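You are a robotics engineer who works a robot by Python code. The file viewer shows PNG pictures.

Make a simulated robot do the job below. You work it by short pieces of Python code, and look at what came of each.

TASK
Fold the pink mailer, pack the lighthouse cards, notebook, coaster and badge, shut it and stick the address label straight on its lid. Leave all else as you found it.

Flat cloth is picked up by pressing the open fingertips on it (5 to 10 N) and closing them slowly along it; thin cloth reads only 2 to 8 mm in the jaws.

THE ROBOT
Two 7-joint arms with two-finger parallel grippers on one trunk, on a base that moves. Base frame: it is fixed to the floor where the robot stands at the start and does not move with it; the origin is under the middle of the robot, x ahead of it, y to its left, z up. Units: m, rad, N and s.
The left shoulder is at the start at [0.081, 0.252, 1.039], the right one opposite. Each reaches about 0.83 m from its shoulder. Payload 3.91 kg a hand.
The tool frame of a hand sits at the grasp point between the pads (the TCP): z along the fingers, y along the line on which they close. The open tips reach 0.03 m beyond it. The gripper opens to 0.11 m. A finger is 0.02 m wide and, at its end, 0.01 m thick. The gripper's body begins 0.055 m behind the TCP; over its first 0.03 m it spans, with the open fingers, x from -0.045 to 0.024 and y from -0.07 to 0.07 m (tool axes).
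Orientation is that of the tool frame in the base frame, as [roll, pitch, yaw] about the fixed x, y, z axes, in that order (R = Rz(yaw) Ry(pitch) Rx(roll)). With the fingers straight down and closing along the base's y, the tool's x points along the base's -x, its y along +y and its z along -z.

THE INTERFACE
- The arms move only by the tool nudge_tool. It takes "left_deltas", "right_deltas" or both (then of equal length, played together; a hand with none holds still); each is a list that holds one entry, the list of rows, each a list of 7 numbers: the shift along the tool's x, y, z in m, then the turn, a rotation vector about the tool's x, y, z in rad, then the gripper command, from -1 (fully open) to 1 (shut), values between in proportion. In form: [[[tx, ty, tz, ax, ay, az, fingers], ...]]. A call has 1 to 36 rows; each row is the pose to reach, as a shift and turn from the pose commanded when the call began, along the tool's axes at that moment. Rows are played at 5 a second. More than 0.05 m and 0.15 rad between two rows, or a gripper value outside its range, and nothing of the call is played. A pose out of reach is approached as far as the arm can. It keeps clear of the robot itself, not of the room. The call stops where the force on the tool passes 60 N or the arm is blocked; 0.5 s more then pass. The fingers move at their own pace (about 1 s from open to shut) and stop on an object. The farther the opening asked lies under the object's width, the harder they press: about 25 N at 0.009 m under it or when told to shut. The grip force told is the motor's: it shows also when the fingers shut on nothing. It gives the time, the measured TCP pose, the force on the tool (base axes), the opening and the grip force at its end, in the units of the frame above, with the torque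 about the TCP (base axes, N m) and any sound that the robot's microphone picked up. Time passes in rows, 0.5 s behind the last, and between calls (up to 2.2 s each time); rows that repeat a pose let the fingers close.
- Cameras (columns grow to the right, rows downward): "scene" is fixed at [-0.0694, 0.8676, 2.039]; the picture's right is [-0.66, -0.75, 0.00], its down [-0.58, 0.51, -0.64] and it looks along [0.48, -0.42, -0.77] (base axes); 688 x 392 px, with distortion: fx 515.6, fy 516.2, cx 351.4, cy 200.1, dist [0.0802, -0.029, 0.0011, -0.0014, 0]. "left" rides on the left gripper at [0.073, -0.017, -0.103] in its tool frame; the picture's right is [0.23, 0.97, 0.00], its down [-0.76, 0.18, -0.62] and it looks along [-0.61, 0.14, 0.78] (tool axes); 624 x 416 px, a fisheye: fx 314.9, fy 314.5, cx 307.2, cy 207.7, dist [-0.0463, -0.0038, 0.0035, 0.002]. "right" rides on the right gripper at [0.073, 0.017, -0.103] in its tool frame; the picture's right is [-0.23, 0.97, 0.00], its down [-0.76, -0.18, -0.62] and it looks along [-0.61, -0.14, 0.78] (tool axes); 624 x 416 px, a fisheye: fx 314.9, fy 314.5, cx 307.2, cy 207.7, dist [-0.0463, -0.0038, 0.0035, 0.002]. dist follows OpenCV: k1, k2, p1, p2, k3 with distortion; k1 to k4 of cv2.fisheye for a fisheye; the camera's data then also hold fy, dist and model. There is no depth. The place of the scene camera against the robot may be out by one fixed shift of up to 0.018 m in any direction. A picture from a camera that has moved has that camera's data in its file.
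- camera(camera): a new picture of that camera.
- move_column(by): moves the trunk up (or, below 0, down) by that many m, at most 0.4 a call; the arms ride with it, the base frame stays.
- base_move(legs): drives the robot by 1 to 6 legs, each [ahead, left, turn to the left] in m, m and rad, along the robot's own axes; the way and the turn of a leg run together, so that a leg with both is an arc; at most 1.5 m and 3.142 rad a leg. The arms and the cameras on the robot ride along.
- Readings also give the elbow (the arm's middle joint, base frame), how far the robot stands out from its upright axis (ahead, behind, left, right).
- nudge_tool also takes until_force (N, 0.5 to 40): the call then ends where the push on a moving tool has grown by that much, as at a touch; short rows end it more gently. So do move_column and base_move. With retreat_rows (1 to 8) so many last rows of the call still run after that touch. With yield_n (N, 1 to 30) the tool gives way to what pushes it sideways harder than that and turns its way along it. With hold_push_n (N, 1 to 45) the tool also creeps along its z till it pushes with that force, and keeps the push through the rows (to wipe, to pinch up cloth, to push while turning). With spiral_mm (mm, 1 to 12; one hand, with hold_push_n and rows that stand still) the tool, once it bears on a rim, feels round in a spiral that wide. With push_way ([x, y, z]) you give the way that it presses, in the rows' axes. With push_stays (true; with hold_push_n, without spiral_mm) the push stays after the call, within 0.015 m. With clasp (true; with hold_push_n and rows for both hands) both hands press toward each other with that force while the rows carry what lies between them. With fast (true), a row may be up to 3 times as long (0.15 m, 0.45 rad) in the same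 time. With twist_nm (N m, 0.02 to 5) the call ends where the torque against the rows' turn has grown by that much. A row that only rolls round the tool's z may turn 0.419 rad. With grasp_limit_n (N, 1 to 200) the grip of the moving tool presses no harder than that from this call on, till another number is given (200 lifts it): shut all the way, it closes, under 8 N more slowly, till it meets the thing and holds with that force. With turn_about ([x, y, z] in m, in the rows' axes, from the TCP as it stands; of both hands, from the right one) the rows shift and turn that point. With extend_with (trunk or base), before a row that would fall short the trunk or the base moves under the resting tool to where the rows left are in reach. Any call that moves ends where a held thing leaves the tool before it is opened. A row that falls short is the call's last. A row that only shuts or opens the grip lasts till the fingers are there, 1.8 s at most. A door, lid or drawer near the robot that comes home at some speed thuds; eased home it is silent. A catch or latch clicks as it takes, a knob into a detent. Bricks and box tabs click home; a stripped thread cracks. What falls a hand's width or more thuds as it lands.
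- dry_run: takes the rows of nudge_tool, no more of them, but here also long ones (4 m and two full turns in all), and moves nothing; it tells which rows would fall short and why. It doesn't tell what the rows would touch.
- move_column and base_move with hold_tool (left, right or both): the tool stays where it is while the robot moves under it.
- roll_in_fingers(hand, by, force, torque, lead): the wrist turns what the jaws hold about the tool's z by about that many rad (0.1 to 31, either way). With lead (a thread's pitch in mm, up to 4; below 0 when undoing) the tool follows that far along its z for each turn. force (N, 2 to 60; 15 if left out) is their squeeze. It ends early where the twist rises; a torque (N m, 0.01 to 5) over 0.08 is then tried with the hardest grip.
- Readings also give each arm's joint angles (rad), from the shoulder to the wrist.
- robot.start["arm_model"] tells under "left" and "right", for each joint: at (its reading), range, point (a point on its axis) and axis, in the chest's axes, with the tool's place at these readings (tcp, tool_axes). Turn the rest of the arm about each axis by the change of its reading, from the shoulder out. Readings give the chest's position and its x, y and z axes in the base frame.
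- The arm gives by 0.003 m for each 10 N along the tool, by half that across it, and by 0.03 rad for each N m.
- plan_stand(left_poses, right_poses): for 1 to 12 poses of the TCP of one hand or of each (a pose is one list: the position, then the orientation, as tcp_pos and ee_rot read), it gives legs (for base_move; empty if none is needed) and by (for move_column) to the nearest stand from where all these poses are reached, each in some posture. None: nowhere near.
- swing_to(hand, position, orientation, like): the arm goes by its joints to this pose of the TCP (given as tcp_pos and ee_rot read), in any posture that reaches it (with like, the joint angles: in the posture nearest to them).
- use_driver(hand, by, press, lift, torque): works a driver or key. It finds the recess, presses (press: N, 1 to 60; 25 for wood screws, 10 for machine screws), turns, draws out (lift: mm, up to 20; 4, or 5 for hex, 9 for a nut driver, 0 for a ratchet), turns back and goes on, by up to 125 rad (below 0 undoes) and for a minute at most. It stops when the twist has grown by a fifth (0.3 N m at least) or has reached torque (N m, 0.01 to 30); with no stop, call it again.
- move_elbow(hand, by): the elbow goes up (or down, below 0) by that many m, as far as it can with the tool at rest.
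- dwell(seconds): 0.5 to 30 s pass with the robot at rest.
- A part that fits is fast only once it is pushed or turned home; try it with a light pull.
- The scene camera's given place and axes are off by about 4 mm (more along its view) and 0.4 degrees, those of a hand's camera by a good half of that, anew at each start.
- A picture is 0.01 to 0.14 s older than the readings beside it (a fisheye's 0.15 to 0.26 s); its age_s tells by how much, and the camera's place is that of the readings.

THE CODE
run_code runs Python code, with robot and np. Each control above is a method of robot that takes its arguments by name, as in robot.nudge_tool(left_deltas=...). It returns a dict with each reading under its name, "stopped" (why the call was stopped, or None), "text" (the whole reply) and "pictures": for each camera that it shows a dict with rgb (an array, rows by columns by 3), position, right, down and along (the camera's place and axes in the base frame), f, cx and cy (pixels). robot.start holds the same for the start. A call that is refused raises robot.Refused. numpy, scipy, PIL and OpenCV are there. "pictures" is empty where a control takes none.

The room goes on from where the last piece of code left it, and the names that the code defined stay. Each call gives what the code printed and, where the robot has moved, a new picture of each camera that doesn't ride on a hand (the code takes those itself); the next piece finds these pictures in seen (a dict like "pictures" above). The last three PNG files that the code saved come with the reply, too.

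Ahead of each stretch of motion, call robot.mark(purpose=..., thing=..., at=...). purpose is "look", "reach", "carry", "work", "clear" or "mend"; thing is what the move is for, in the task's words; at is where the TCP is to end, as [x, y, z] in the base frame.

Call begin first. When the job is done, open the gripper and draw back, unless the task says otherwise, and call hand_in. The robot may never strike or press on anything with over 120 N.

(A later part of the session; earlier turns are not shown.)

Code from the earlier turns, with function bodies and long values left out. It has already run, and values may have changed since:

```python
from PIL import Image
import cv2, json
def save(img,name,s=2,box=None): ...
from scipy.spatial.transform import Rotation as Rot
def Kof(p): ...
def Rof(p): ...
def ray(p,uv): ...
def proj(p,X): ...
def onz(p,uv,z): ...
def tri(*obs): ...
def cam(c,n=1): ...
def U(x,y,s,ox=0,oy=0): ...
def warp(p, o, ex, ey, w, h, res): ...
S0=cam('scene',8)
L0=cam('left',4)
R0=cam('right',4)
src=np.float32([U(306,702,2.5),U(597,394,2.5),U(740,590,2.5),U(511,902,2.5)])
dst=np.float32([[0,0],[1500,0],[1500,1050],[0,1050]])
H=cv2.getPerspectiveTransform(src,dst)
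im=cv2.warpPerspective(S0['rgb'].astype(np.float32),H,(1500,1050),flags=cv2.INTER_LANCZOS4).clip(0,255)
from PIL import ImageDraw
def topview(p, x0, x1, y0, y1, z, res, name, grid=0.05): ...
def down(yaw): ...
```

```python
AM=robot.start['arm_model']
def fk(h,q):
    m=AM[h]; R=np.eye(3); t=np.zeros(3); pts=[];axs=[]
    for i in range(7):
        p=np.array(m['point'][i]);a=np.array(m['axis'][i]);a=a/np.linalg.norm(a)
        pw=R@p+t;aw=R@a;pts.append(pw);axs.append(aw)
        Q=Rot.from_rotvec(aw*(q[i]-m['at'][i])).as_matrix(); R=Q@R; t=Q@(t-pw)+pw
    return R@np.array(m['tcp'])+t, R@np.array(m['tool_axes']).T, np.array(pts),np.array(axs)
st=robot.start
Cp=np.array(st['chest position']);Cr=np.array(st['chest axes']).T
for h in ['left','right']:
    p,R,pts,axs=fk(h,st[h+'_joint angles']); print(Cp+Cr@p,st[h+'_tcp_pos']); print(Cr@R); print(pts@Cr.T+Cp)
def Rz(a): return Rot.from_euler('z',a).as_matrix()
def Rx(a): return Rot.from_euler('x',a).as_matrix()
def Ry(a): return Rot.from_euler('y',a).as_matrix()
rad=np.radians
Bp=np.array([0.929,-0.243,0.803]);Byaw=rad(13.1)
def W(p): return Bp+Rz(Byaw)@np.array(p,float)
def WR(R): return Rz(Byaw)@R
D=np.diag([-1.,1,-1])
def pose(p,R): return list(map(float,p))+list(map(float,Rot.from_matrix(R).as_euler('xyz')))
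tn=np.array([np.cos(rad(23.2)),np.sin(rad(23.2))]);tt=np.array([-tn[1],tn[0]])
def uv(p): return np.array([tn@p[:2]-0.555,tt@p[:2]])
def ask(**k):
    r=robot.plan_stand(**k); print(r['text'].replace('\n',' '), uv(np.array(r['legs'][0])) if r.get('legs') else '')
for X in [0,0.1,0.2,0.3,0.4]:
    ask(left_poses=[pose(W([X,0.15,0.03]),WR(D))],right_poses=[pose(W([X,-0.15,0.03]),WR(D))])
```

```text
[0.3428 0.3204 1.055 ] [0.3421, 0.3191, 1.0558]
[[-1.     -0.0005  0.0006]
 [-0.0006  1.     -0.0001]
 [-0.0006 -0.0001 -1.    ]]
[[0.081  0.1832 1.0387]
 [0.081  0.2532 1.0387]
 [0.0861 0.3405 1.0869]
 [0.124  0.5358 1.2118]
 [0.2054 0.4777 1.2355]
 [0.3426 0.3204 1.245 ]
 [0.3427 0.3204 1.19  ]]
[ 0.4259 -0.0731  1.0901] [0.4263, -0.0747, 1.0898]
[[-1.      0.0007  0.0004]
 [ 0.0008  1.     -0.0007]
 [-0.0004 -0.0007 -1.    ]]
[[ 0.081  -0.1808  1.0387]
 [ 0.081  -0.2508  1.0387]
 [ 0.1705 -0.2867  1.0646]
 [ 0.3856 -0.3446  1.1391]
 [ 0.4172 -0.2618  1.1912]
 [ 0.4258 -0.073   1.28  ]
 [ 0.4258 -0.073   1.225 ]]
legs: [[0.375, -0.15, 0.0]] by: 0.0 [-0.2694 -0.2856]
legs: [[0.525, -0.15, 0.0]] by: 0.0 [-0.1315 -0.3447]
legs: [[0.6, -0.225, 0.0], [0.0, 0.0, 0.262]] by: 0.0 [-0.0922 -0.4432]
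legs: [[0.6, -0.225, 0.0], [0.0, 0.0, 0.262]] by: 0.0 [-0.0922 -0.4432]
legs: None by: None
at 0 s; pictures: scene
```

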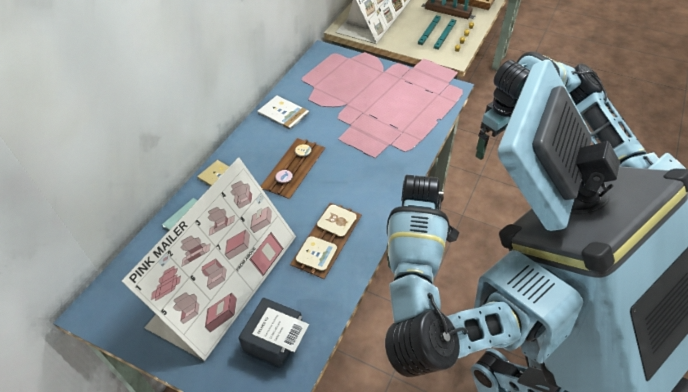

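```python
for p,px in [(L0,(222,232)),(R0,(482,274)),(L0,(835,95)),(R0,(230,520))]:
    X=onz(p,U(*px,2),0)[0]; print(X,uv(X))
print(tri((L0,U(222,232,2)),(R0,U(482,274,2))))
for px in [(1185,212),(790,100),(135,810)]:
    X=onz(S0,U(*px,2.5),0.803)[0]; print(X,uv(X))
X=onz(L0,U(1158,250,2),0.803)[0]; print(X,uv(X))
for px in [(1160,180),(810,82)]:
    X=onz(S0,U(*px,2.5),0.80)[0]; print('neigh',X,uv(X))
# probe stands
for X,Y in [(0.05,-0.15),(0.1,-0.15),(0.0,-0.25),(0.1,-0.25),(0.15,-0.1)]:
    ask(left_poses=[pose(W([X,Y+0.02,0.03]),WR(D))],right_poses=[pose(W([X,Y-0.3,0.03]),WR(D))])
save(S0['rgb'],'b.png',5,(440,270,688,392))
```

```text
[ 0.8534 -0.4708  0.    ] [ 0.0439 -0.7689]
[ 0.8405 -0.461   0.    ] [ 0.0359 -0.7548]
[0.3234 0.739  0.    ] [0.0334 0.5519]
[ 1.4239 -1.6589  0.    ] [ 0.1003 -2.0857]
(array([ 0.8318, -0.449 ,  0.0331]), [0.0046, 0.0046])
[ 0.8271 -0.526   0.803 ] [-0.002  -0.8093]
[ 1.451  -0.2583  0.803 ] [ 0.6769 -0.809 ]
[0.8915 1.0329 0.803 ] [0.6713 0.5982]
[0.2703 0.7652 0.803 ] [-0.0051  0.5969]
neigh [ 0.9068 -0.5607  0.8   ] [ 0.0575 -0.8726]
neigh [ 1.4736 -0.3192  0.8   ] [ 0.6736 -0.8739]
legs: [[0.525, -0.3, 0.0]] by: 0.0 [-0.1906 -0.4826]
legs: [[0.525, -0.375, 0.0]] by: -0.1 [-0.2202 -0.5515]
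legs: [[0.525, -0.375, 0.0]] by: 0.0 [-0.2202 -0.5515]
legs: [[0.6, -0.675, 0.0]] by: 0.0 [-0.2694 -0.8568]
legs: [[0.525, -0.375, 0.0]] by: -0.1 [-0.2202 -0.5515]
at 0 s; pictures: scene, b.png
```

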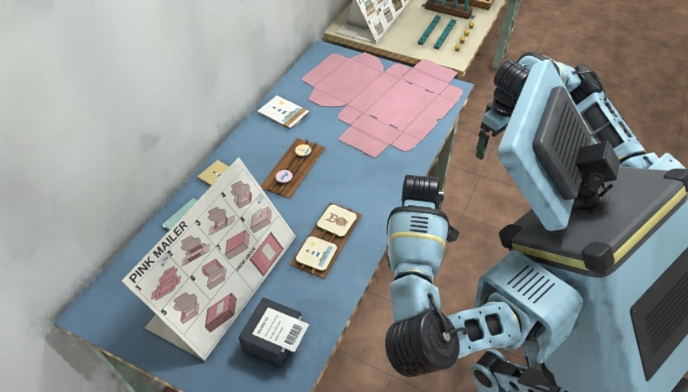

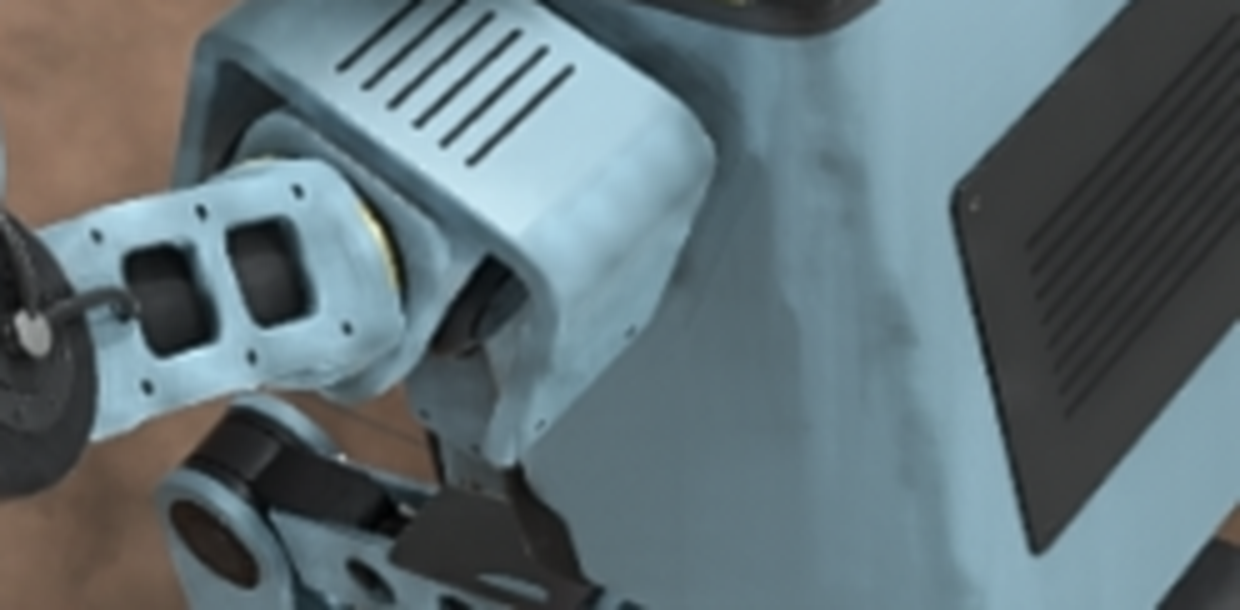

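```python
from scipy.optimize import least_squares
RNG=np.array(AM['left']['range'])
def ik(h,p,R,q0,chest,wreg=0.02,qref=None):
    cp,cr=chest; pc=cr.T@(np.array(p)-cp); Rc=cr.T@R; q=np.array(q0,float).copy()
    lo,hi=RNG[:,0]+0.03,RNG[:,1]-0.03; q=np.clip(q,lo,hi)
    for it in range(80):
        x,Rq,pts,axs=fk(h,q); e=np.r_[pc-x,0.3*Rot.from_matrix(Rc@Rq.T).as_rotvec()]
        if np.linalg.norm(e)<2e-4 and (qref is None or it>25): break
        J=np.vstack([np.cross(axs,x-pts).T,0.3*axs.T])
        for k in range(3):
            Ji=J.T@np.linalg.inv(J@J.T+1e-4*np.eye(6)); dq=Ji@e
            if qref is not None and it<60: dq+=(np.eye(7)-Ji@J)@(qref-q)*0.2*(np.abs(J).sum(0)>0)
            bad=((q>=hi-1e-6)&(dq>0))|((q<=lo+1e-6)&(dq<0))
            if not bad.any(): break
            J[:,bad]=0
        dq*=min(1,0.3/max(np.abs(dq).max(),1e-9)); q=np.clip(q+dq,lo,hi)
    x,Rq,pts,axs=fk(h,q); e=np.r_[pc-x,0.3*Rot.from_matrix(Rc@Rq.T).as_rotvec()]
    return q,np.linalg.norm(e),cp+cr@pts[3]
def chest_at(x,y,yaw): return np.array([x,y,0])+Rz(yaw)@np.array([0.0649,0,1.0498]),Rz(yaw)@Cr
def xy(u,v): return tn*(u+0.555)+tt*v
sx,sy=xy(-0.26,-0.56);print(sx,sy)
CH=chest_at(sx,sy,rad(15))
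QR={'right':np.array([1.9,0.7,-1.0,1.4,-1.0,1.2,0]),'left':np.array([1.9,0.7,1.0,1.4,1.0,1.2,0])}
def sols(h,p,R,chest,n=6):
    out=[];rs=np.random.RandomState(0)
    for i in range(n):
        q0=QR[h]+rs.randn(7)*np.array([.3,.3,.4,.3,1,1,1.5])*(i>0)
        q,e,el=ik(h,p,R,q0,chest,qref=np.r_[QR[h][:4],q0[4:]])
        if e<1e-3 and not any(np.abs(q-o[0]).max()<0.6 for o in out): out.append((q,el))
    return out
def show(n,h,p,R,chest=None):
    print(n,h)
    for q,el in sols(h,W(p),WR(R),chest or CH): print('    ',q.round(2),el.round(2))
def hand(z,x):
    z=np.array(z,float);z/=np.linalg.norm(z);x=np.array(x,float);x-=z*(x@z);x/=np.linalg.norm(x);return np.c_[x,np.cross(z,x),z]
show('hold','left',[0,0.09,0.03],hand([0,-0.5,-0.87],[-1,0,0]))
show('hold camout','left',[0,0.09,0.03],hand([0,-0.5,-0.87],[0,1,0]))
for s in (1,-1):
    show('front wedge cam %d'%s,'right',[-0.15,-0.04,0.05],hand([0.5,0,-0.87],[0,s,0]))
    show('front over cam %d'%s,'right',[-0.05,-0.04,0.06],hand([-0.5,0,-0.87],[0,s,0]))
show('dust','right',[0.26,-0.16,0.05],hand([0,0.5,-0.87],[-1,0,0]))
show('side','right',[0,-0.25,0.05],hand([0,0.5,-0.87],[-1,0,0]))
show('side over','right',[0,-0.1,0.1],hand([0,-0.7,-0.7],[-1,0,0]))
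show('side','left',[0,0.25,0.05],hand([0,-0.5,-0.87],[-1,0,0]))
```

```text
0.49175239445122687 -0.39850292665360076
hold left
     [ 1.37  0.64 -0.7   2.03 -1.74  1.65 -2.1 ] [0.66 0.1  0.86]
hold camout left
front wedge cam 1 right
     [ 2.2   0.02 -1.68  2.39 -1.97  1.85  0.8 ] [ 0.95 -0.51  1.05]
     [ 2.18  0.02 -1.66  2.39  1.16 -1.87 -2.35] [ 0.95 -0.51  1.04]
front over cam 1 right
     [ 2.03  0.22 -1.45  1.59 -1.17  1.75 -0.11] [ 0.97 -0.58  1.  ]
front wedge cam -1 right
     [ 2.49 -0.03 -1.82  2.39 -1.86  1.56 -2.24] [ 0.93 -0.5   1.14]
     [ 2.07  0.03 -1.61  2.39  1.11 -1.98  0.74] [ 0.95 -0.52  1.01]
front over cam -1 right
     [ 2.51  0.14 -2.05  1.59 -0.68  1.33  2.72] [ 0.95 -0.56  1.14]
dust right
     [ 2.05  0.2  -1.27  0.53 -1.37  1.45 -2.82] [ 0.97 -0.57  1.01]
side right
     [ 1.7   1.09 -1.09  2.09 -1.42  1.3  -2.19] [ 0.87 -0.85  0.97]
side over right
     [ 2.5  -0.04 -1.97  1.54 -1.27  1.98 -1.67] [ 0.93 -0.5   1.14]
side left
     [ 2.72 -0.37  2.33  1.93  1.34  1.44  1.82] [ 0.8  -0.16  1.19]
     [ 2.72 -0.37  2.33  1.93 -1.81 -1.44 -1.32] [ 0.8  -0.16  1.19]
     [ 1.18  0.87 -0.31  1.93 -1.56  1.8  -2.44] [0.58 0.15 0.87]
at 0 s; pictures: none, as the robot has not moved
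```

```python
ST=dict(robot.start)
def upd(r,quiet=False):
    global ST
    ST={**ST,**{k:v for k,v in r.items() if k not in('pictures',)}}
    if not quiet: print(r['text'])
    return r
def leg_to(x,y,yaw):
    x0,y0,h0=ST['robot x, y, heading']; th=yaw-h0; d=Rz(-h0)[:2,:2]@np.array([x-x0,y-y0])
    if abs(th)>1e-4:
        V=np.array([[np.sin(th),-(1-np.cos(th))],[1-np.cos(th),np.sin(th)]])/th; d=np.linalg.solve(V,d)
    return [float(d[0]),float(d[1]),float(th)]
robot.mark(purpose='reach',thing='pink mailer',at=[0.88,-0.33,1.09])
r=upd(robot.base_move(legs=[leg_to(0.455,-0.353,rad(13.1))]))
L1=cam('left',4);R1=cam('right',4)
save(L1['rgb'],'left.png');save(R1['rgb'],'right.png')
```

```text
time_s: 4.3
left_tcp_pos: [0.7144, 0.0396, 1.0556]
left_ee_rot: [-3.141, -0.001, -2.914]
left_contact_force: [-0.4, -0.9, 0.0]
left_wrist_torque: [-0.02, -0.01, 0.0]
left_width: 0.1102
left_gripper_force: 0.0
left_joint angles: [0.48, 2.077, 0.623, 2.217, -0.878, 1.616, -2.288]
left_elbow: [0.4493, 0.196, 1.2118]
right_tcp_pos: [0.885, -0.3247, 1.0888]
right_ee_rot: [-3.141, 0.0, -2.914]
right_contact_force: [0.1, 0.0, 0.4]
right_wrist_torque: [0.0, 0.02, 0.01]
right_width: 0.1098
right_gripper_force: 0.1
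right_joint angles: [2.438, 0.367, -1.155, 1.749, -1.187, 2.011, -1.616]
right_elbow: [0.9058, -0.5972, 1.1382]
trunk travel left (down, up): [-0.3, 0.214]
robot x, y, heading: [0.4519, -0.3505, 0.233]
stands out: [0.48, 0.315, 0.614, 0.416]
chest position: [0.5154, -0.3333, 1.0493]
chest axes: [[0.8111, 0.1884, -0.5538], [-0.2262, 0.9741, 0.0001], [0.5395, 0.1252, 0.8327]]
at 4 s; pictures: scene, left.png, right.png
```

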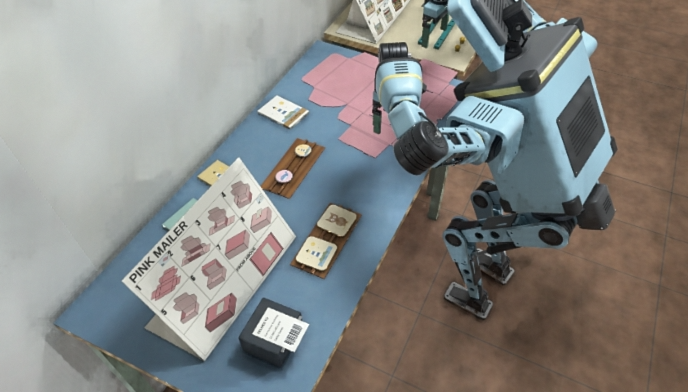

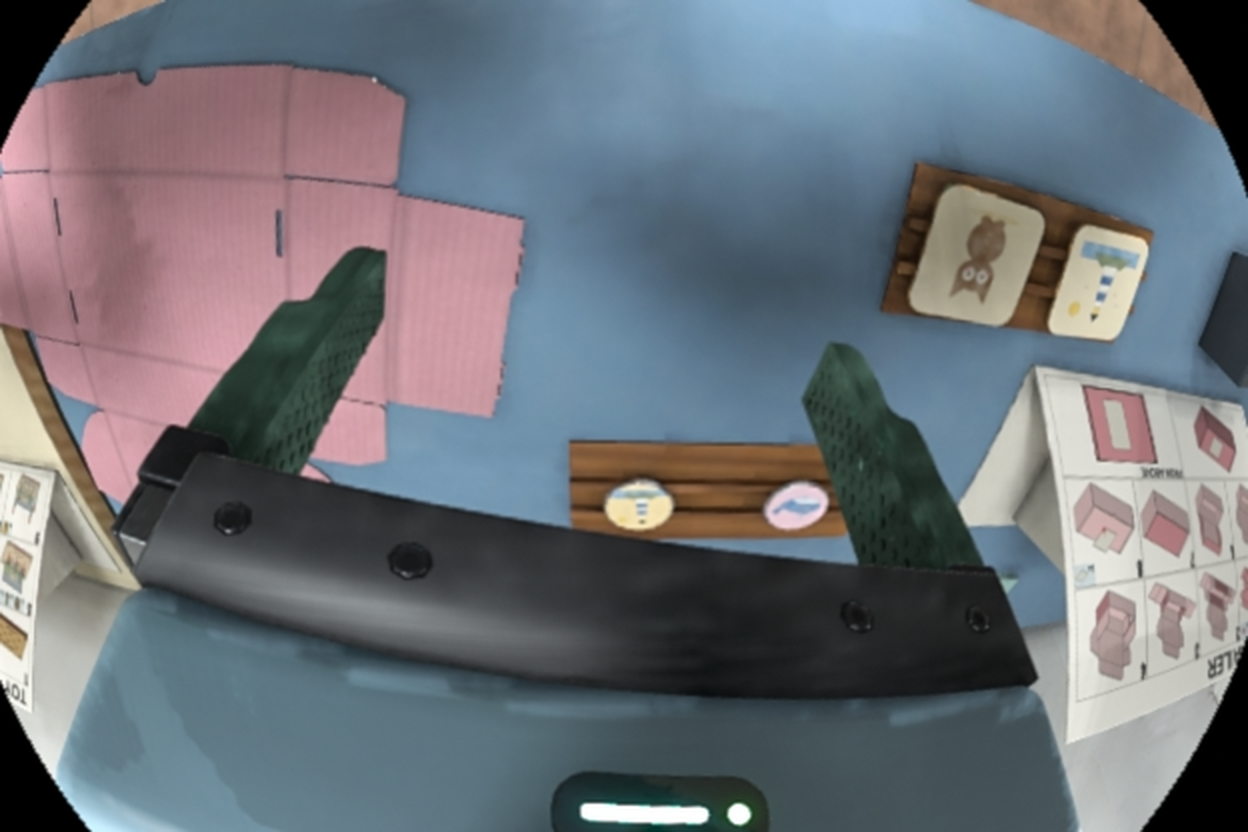

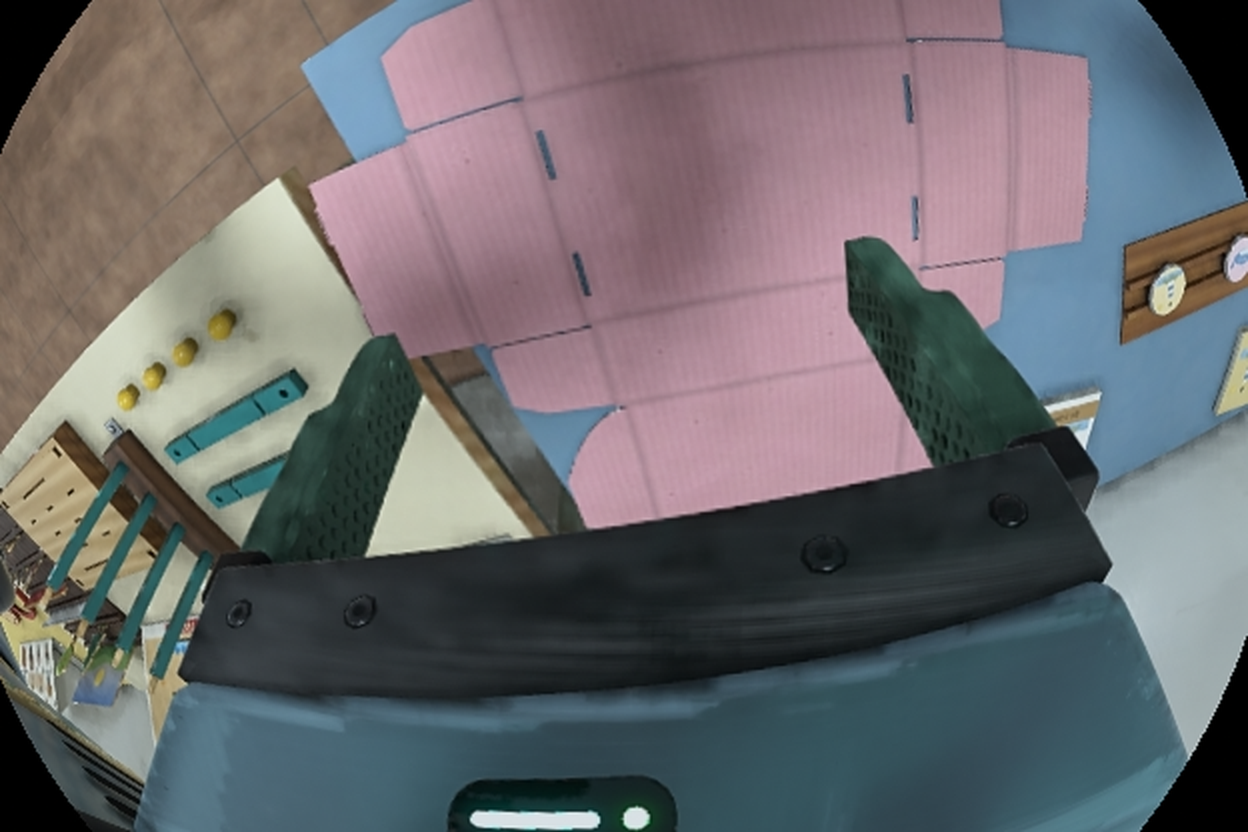

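```python
for n,a,b,s in [('slot FL a',(278,210),(905,75),None),('slot FL b',(279,256),(911,123),None),('slot FR a',(55,198),(539,131),None),('slot FR b',(60,235),(553,178),None),('slot BR b',(76,322),(589,295),None),('innerL f',(525,219),(1088,57),U(597,825,7,290,40)),('innerL b',(493,417),(1081,240),U(338,692,7,290,40)),('cut FL',(287,177),(908,41),None),('tray',(570,441),(1125,245),U(812,367,2.5))]:
    print(n,tri((L1,U(*a,2)),(R1,U(*b,2))), tri((S0,s),(L1,U(*a,2)),(R1,U(*b,2))) if s else '')
def boxview(p,x0,x1,y0,y1,z,res,name,grid=0.05):
    im=Image.fromarray(warp(p,W([x1,y1,z]),Rz(Byaw)@[0,-1,0],Rz(Byaw)@[-1,0,0],y1-y0,x1-x0,res)); d=ImageDraw.Draw(im,'RGBA')
    for x in np.arange(np.ceil(x0/grid)*grid,x1,grid):
        r=(x1-x)/res; d.line([0,r,im.width,r],fill=(0,0,0,40)); d.text((2,r),'%.2f'%x,fill=(255,255,0))
    for y in np.arange(np.ceil(y0/grid)*grid,y1,grid):
        c=(y1-y)/res; d.line([c,0,c,im.height],fill=(0,0,0,40)); d.text((c+2,2),'%.2f'%y,fill=(255,255,0))
    im.save(name)
boxview(R1,-0.2,0.3,-0.32,0.32,0,0.0004,'a.png');boxview(L1,-0.2,0.3,-0.32,0.32,0,0.0004,'b.png')
save(L1['rgb'],'c.png',8,(100,20,280,140))
```

```text
slot FL a (array([ 0.8394, -0.14  ,  0.8083]), [0.0017, 0.0017]) 
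slot FL b (array([ 0.8718, -0.1317,  0.8092]), [0.0015, 0.0015]) 
slot FR a (array([ 0.8941, -0.3711,  0.8067]), [0.002, 0.002]) 
slot FR b (array([ 0.9265, -0.3634,  0.807 ]), [0.0024, 0.0024]) 
slot BR b (array([ 1.0097, -0.3427,  0.8094]), [0.0012, 0.0012]) 
innerL f (array([0.7848, 0.0156, 0.8112]), [0.0018, 0.0018]) (array([0.786 , 0.0177, 0.8081]), [0.0022, 0.0021, 0.0029])
innerL b (array([0.9342, 0.0502, 0.8102]), [0.0013, 0.0013]) (array([0.9364, 0.0524, 0.8075]), [0.0019, 0.0018, 0.0024])
cut FL (array([ 0.8155, -0.1395,  0.8069]), [0.0018, 0.0018]) 
tray (array([0.9291, 0.1084, 0.8112]), [0.0016, 0.0016]) (array([0.933 , 0.1122, 0.8078]), [0.0038, 0.002, 0.004])
at 4 s; pictures: a.png, b.png, c.png
```

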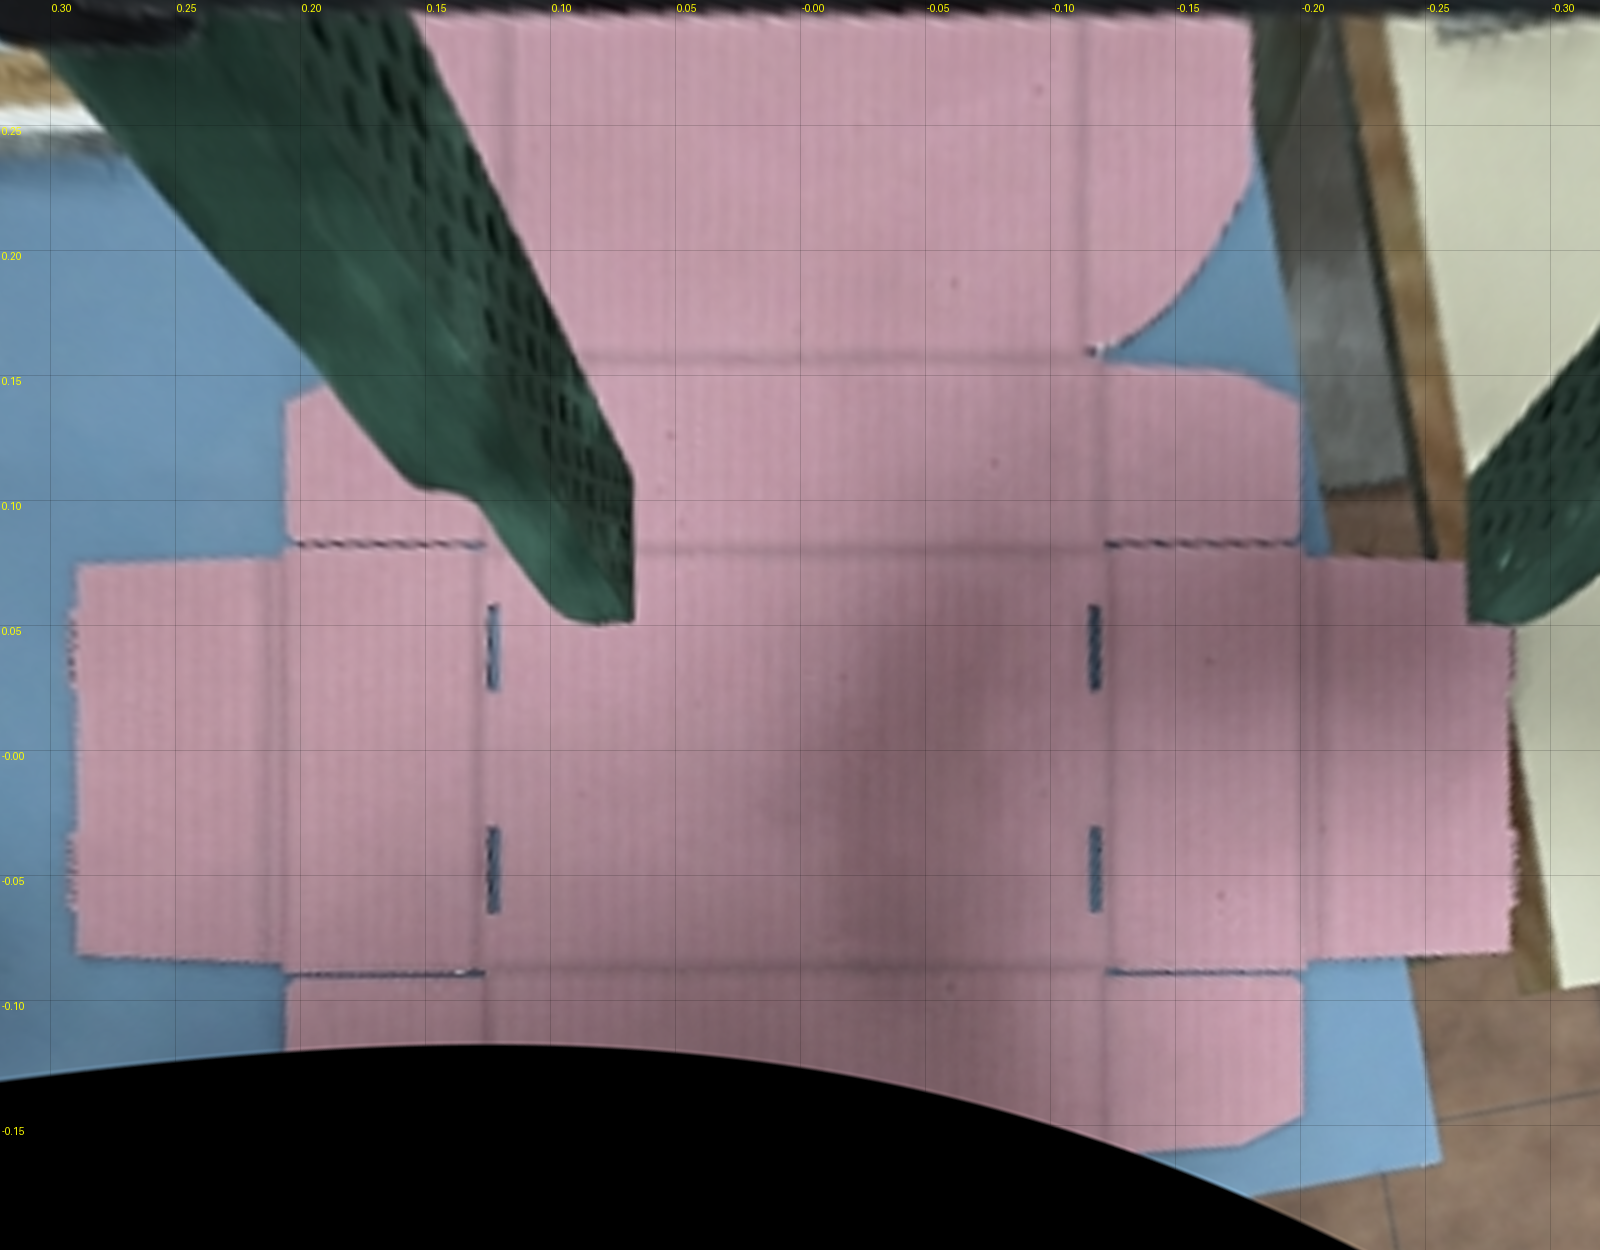

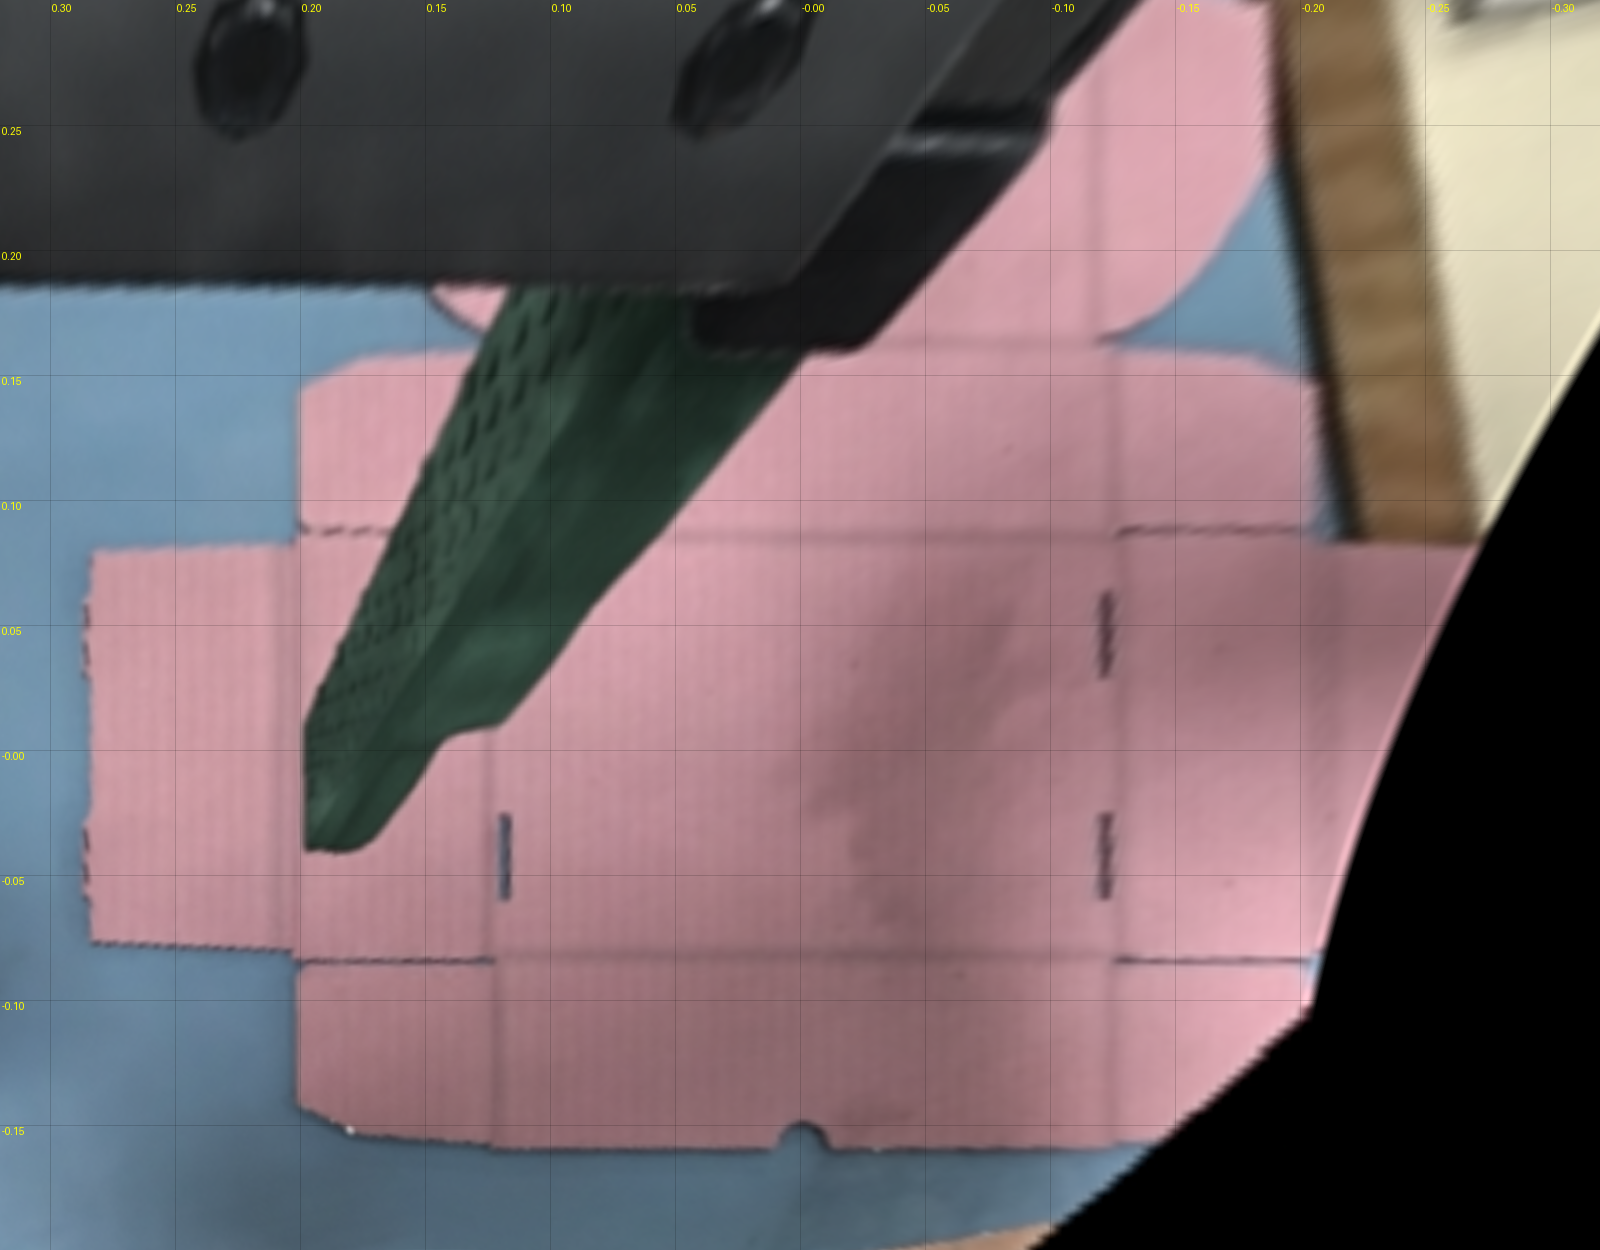

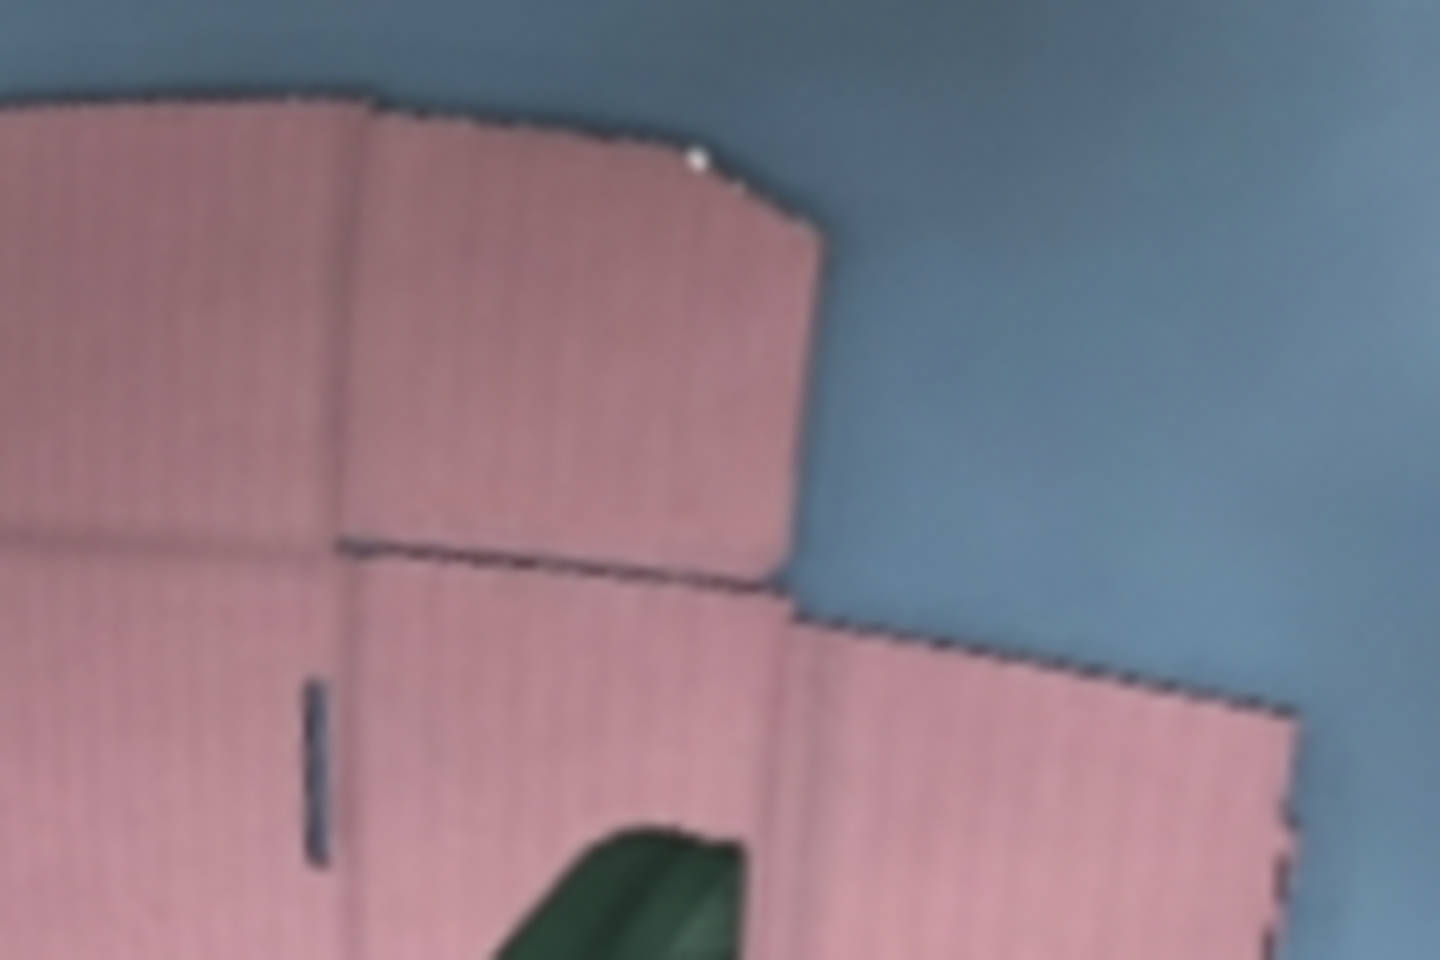

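```python
from scipy.spatial.transform import Slerp
from scipy.interpolate import PchipInterpolator
Bp=np.array([0.9265,-0.2425,0.805])
QR={'right':np.array([2.2,0.7,-1.4,1.6,-1.2,1.4,0]),'left':np.array([2.2,0.7,-1.4,1.6,-1.2,1.4,0])}
def chest(): return np.array(ST['chest position']),np.array(ST['chest axes']).T
def meas(h): return np.array(ST[h+'_tcp_pos']),Rot.from_euler('xyz',ST[h+'_ee_rot']).as_matrix()
def B(p): return Rz(-Byaw)@(np.array(p)-Bp)
def BV(v): return Rz(-Byaw)@np.array(v)
CMD={h:meas(h) for h in('left','right')}; GW={'left':0.11,'right':0.11}
def gcmd(w): return float(np.clip(1-2*w/0.11,-1,1))
def sync(h):
    p,R=meas(h); F=np.array(ST[h+'_contact_force']); f=R.T@F
    if np.linalg.norm(F)<1.2: f=f*0
    CMD[h]=(p-R@(f*np.array([.00015,.00015,.0003])),R)
def seglen(a,b,v,w): return max(np.linalg.norm(b[0]-a[0])/v,Rot.from_matrix(a[1].T@b[1]).magnitude()/w)
def path(h,wps,v=0.04,w=0.125,n=None,start=None):
    """smooth rows through world waypoints (p,R,width)"""
    s=start or (CMD[h][0],CMD[h][1],GW[h]); P=[s]+[(np.array(a[0],float),a[1],a[2]) for a in wps]
    t=np.r_[0,np.cumsum([max(seglen(P[i],P[i+1],v,w),0.05) for i in range(len(P)-1)])]
    pos=np.array([a[0] for a in P]); f=PchipInterpolator(t,pos) ; sl=Slerp(t,Rot.from_matrix([a[1] for a in P]))
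    N=n or int(np.ceil(t[-1]))
    while True:
        ts=np.linspace(0,t[-1],N+1)[1:]; ts[-1]=t[-1]
        out=[(f(x),sl(x).as_matrix(),float(np.interp(x,t,[a[2] for a in P]))) for x in ts]
        if max(seglen(a,b,0.0485,0.145) for a,b in zip([s]+out[:-1],out))<=1: return out
        N+=1
def rows(h,pts):
    p0,R0=CMD[h]
    return [[list(map(float,np.r_[R0.T@(p-p0),Rot.from_matrix(R0.T@R).as_rotvec(),gcmd(w)])) for p,R,w in pts]]
def brief(hs=('left','right')):
    for h in hs:
        p,R=meas(h); print(h,'tcpB',B(p),'zB',BV(R[:,2]).round(3),'F_B',BV(ST[h+'_contact_force']).round(1),'T_B',BV(ST[h+'_wrist_torque']).round(2),'w',ST[h+'_width'],'gf',ST[h+'_gripper_force'],'q',np.round(ST[h+'_joint angles'],2),'elb z',ST[h+'_elbow'][2],'err mm',(BV(p-CMD[h][0])*1000).round(1))
KNOWN=set(robot.start.keys())
def extra(r):
    for l in r['text'].split('\n'):
        if l.split(':')[0] not in KNOWN: print('  >>',l)
def play(left=None,right=None,dry=False,**k):
    d={h:x for h,x in(('left',left),('right',right)) if x}
    n=max(len(x) for x in d.values()); d={h:x+[x[-1]]*(n-len(x)) for h,x in d.items()}
    a={h+'_deltas':rows(h,x) for h,x in d.items()}
    if dry: print(n,'rows:',robot.dry_run(**a)['text']); return
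    r=upd(robot.nudge_tool(**a,**k),True); extra(r)
    for h,x in d.items():
        GW[h]=x[-1][2]
        if r['stopped'] or 'hold_push_n' in k or 'yield_n' in k or 'extend_with' in k or np.linalg.norm(meas(h)[0]-x[-1][0])>0.008: sync(h)
        else: CMD[h]=(x[-1][0],x[-1][1])
    print('t',ST['time_s'],'stopped',r['stopped']); brief(d.keys()); return r
def bp(p,R,w): return (W(p),WR(R),w)
def at(pt,R,w,off):
    """box-frame pose with the tool point off at pt"""
    return bp(np.array(pt,float)-R@np.array(off,float),R,w)
def trace(h,pts,ch=None,q=None,every=3):
    q=np.array(ST[h+'_joint angles']) if q is None else q
    for i,(p,R,w) in enumerate(pts):
        q,e,el=ik(h,p,R,q,ch or chest())
        if i%every==0 or i==len(pts)-1 or e>1e-3: print('  ',i,q.round(2),'err %.4f'%e,'elbowB',B(el).round(2))
    return q
CH=chest()
RH_L=hand([0,-0.5,-0.866],[-1,0,0])
show('hold','left',[-0.01,0.11,0.10],RH_L)
RF=hand([np.sin(rad(2)),0,-np.cos(rad(2))],[0,1,0]);print(RF)
pre=at([-0.166,-0.055,0.03],RF,0.11,[0,-0.055,0.03]);print(B(pre[0]))
pr=path('right',[pre]);trace('right',pr);play(right=pr,dry=True)
```

```text
hold left
     [ 2.02  0.79 -1.3   1.99 -1.39  1.28 -1.97] [0.67 0.18 1.01]
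     [ 2.74  0.69 -2.21  1.99 -0.9   0.75 -2.24] [0.66 0.16 1.17]
[[ 0.      0.9994  0.0349]
 [ 1.     -0.      0.    ]
 [ 0.      0.0349 -0.9994]]
[-0.1121 -0.055   0.0619]
   0 [ 2.43  0.39 -1.19  1.8  -1.19  1.96 -1.48] err 0.0000 elbowB [-0.1  -0.35  0.33]
   3 [ 2.38  0.43 -1.28  1.94 -1.24  1.84 -1.07] err 0.0000 elbowB [-0.1  -0.36  0.31]
   6 [ 2.34  0.45 -1.37  2.05 -1.31  1.73 -0.66] err 0.0000 elbowB [-0.1  -0.37  0.3 ]
   9 [ 2.29  0.46 -1.47  2.14 -1.42  1.64 -0.24] err 0.0000 elbowB [-0.1  -0.37  0.28]
   12 [ 2.22  0.44 -1.57  2.2  -1.54  1.57  0.19] err 0.0000 elbowB [-0.09 -0.36  0.25]
13 rows: every row is in reach
at 4 s; pictures: scene
```

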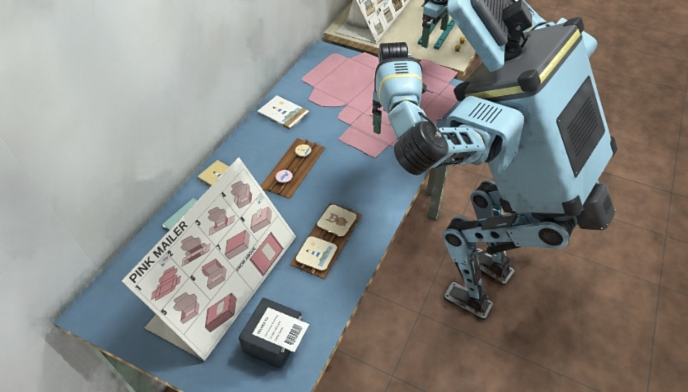

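```python
TIP=[0,0,0.03]
hold=at([-0.015,0.085,0.012],RH_L,0.0,TIP)
p1=W([-0.03,0.15,0.13])
robot.mark(purpose='reach',thing='pink mailer',at=list(map(float,hold[0])))
ps=pose(p1,WR(RH_L))
r=upd(robot.swing_to(hand='left',position=ps[:3],orientation=ps[3:],like=[2.1,0.8,-1.4,2.05,-1.35,1.25,-2.0]),True);extra(r);sync('left');brief(['left'])
CMD['left']=(p1,WR(RH_L)) if np.linalg.norm(meas('left')[0]-p1)<0.002 else CMD['left']
pre=at([-0.166,-0.055,0.012],RF,0.11,[0,-0.055,0.03])
pr=path('right',[at([-0.166,-0.055,0.06],RF,0.11,[0,-0.055,0.03]),pre]); pl=path('left',[hold],n=len(pr))
pl=[(p,R,0.0) for p,R,w in pl]
play(pl,pr)
L2=cam('left',3);R2=cam('right',3)
save(L2['rgb'],'left.png');save(R2['rgb'],'right.png')
```

```text
left tcpB [-0.0302  0.1501  0.1314] zB [-0.003 -0.503 -0.864] F_B [0.5 0.4 0.1] T_B [ 0.02 -0.04 -0.02] w 0.1102 gf 0.0 q [ 2.06  0.92 -1.26  2.07 -1.29  1.32 -2.  ] elb z 1.0283 err mm [0. 0. 0.]
  >> left joints allow a turn about the tool's z of: [0.873, -4.887]
  >> right joints allow a turn about the tool's z of: [2.793, -3.142]
t 11.7 stopped None
left tcpB [-0.014   0.1004  0.0382] zB [ 0.    -0.501 -0.866] F_B [0.1 1.  0.5] T_B [-0.04  0.02 -0.03] w 0.0 gf 19.5 q [ 1.94  0.79 -1.4   2.   -1.51  1.16 -1.97] elb z 0.9869 err mm [1.  0.4 0.2]
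right tcpB [-0.115  -0.0536  0.0442] zB [ 0.033 -0.003 -0.999] F_B [-0.1  0.2  0.3] T_B [-0.02 -0.01  0.02] w 0.1098 gf 0.1 q [ 2.35  0.42 -1.75  2.2  -1.52  1.4   0.19] elb z 1.091 err mm [-3.   1.4  0.3]
at 12 s; pictures: scene, left.png, right.png
```

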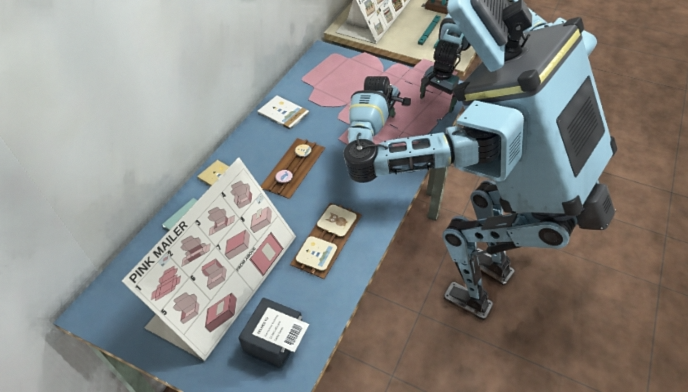

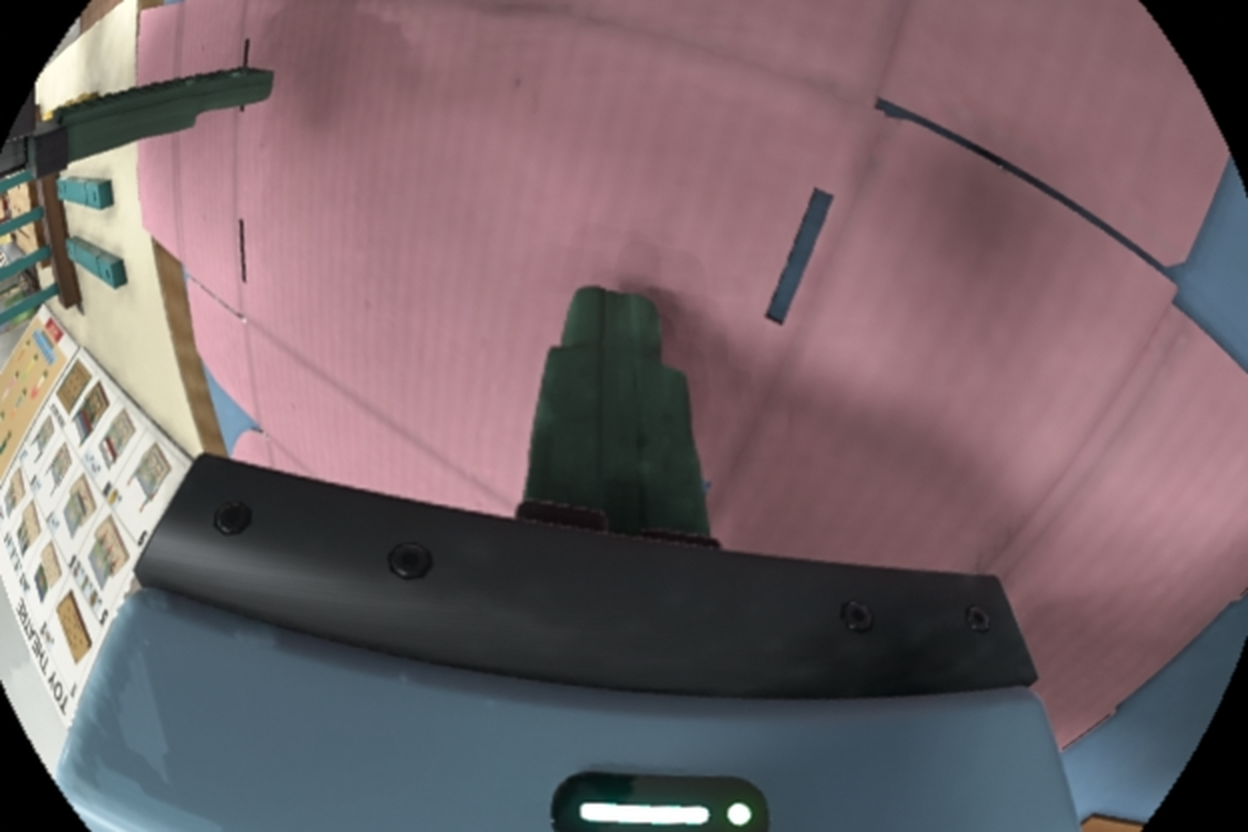

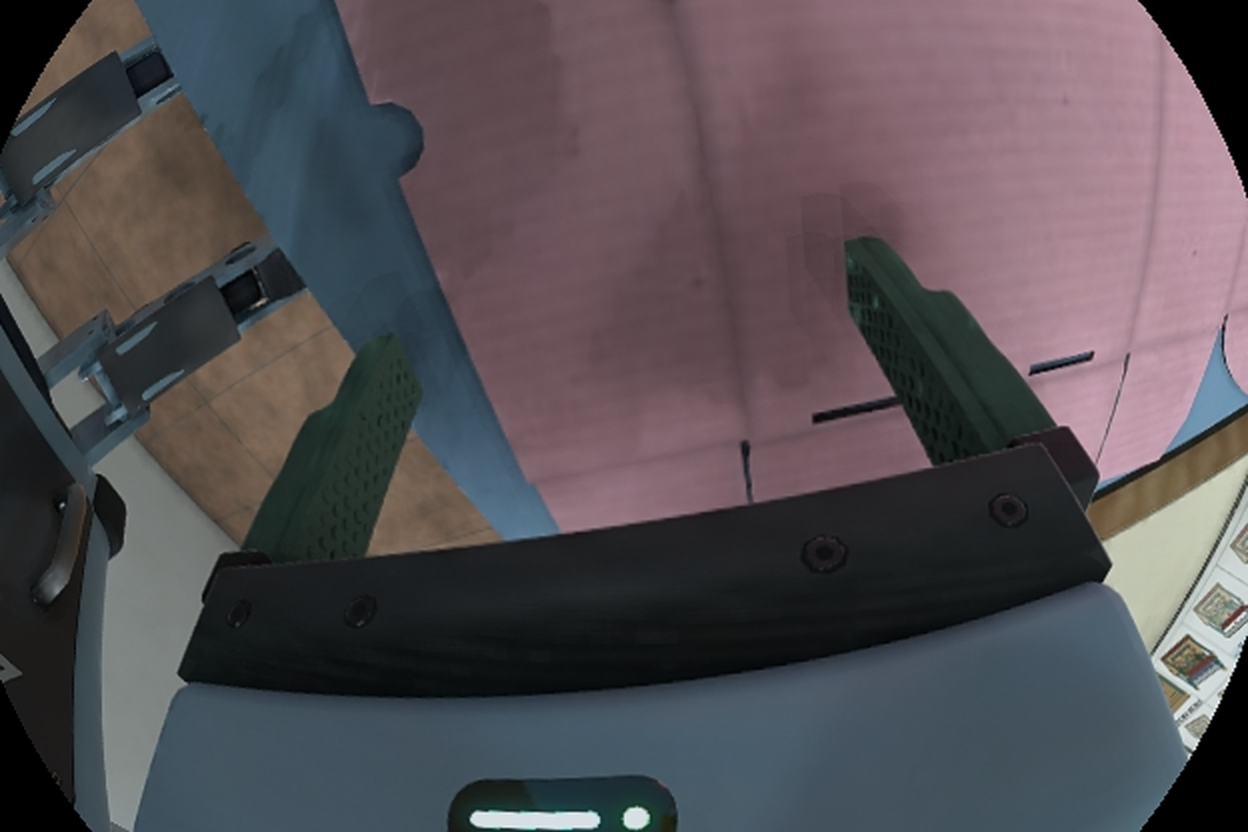

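```python
def still(h,n,w=None): return [(CMD[h][0],CMD[h][1],GW[h] if w is None else w)]*n
def shift(h,d,n=1,w=None):
    p,R=CMD[h]; return [(p+Rz(Byaw)@np.array(d,float)*(i+1)/n,R,GW[h] if w is None else w) for i in range(n)]
def holddown(h,N,n=6):
    way=CMD[h][1].T@np.array([0,0,-1.])
    return play(**{h:still(h,n)},hold_push_n=N,push_way=list(map(float,way)),push_stays=True)
def tip(h,off): p,R=meas(h); return B(p+R@np.array(off,float))
print(ST['robot x, y, heading'],ST['chest position'])
sync('left');sync('right')
robot.mark(purpose='work',thing='pink mailer',at=list(map(float,W([-0.014,0.1,0.03]))))
holddown('left',6)
print(tip('left',TIP))
sync('right')
OUT=[0,-0.055,0.03]
robot.mark(purpose='reach',thing='pink mailer',at=list(map(float,W([-0.112,-0.054,0.03]))))
play(right=shift('right',[0.003,0,-0.018],6),until_force=2.0)
print(tip('right',OUT))
R3=cam('right',3); boxview(R3,-0.2,0.1,-0.2,0.05,0.002,0.00025,'a.png',0.01)
```

```text
[0.4521, -0.3506, 0.233] [0.5155, -0.335, 1.0501]
  >> left_mean force: [-0.12, 0.14, 1.84]
  >> left_still pressing with: 6
  >> right_mean force: [-0.13, -0.27, -0.12]
  >> left joints allow a turn about the tool's z of: [0.873, -4.887]
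t 13.2 stopped None
left tcpB [-0.0142  0.1001  0.0277] zB [ 0.002 -0.505 -0.863] F_B [-0.8  0.8  6.2] T_B [-0.    0.03  0.  ] w 0.0 gf 19.7 q [ 1.92  0.79 -1.41  2.   -1.52  1.14 -1.98] elb z 0.9779 err mm [-0.1  0.6  1.7]
[-0.0141  0.085   0.0018]
  >> left_still pressing with: 6
  >> right joints allow a turn about the tool's z of: [2.793, -3.142]
  >> stopped in row 6 (right hand): the force on the tool changed by as much as was asked; the commanded pose now lies on the row's line, as far along as the tool got
t 15.3 stopped stopped in row 6 (right hand): the force on the tool changed by as much as was asked; the commanded pose now lies on the row's line, as far along as the tool got
right tcpB [-0.1102 -0.0538  0.0274] zB [ 0.034 -0.004 -0.999] F_B [ 0.3 -0.4  0.4] T_B [0.01 0.05 0.03] w 0.1098 gf 0.0 q [ 2.31  0.42 -1.78  2.18 -1.57  1.38  0.18] elb z 1.0823 err mm [0. 0. 0.]
[-0.1641 -0.054  -0.0044]
at 15 s; pictures: scene, a.png
```

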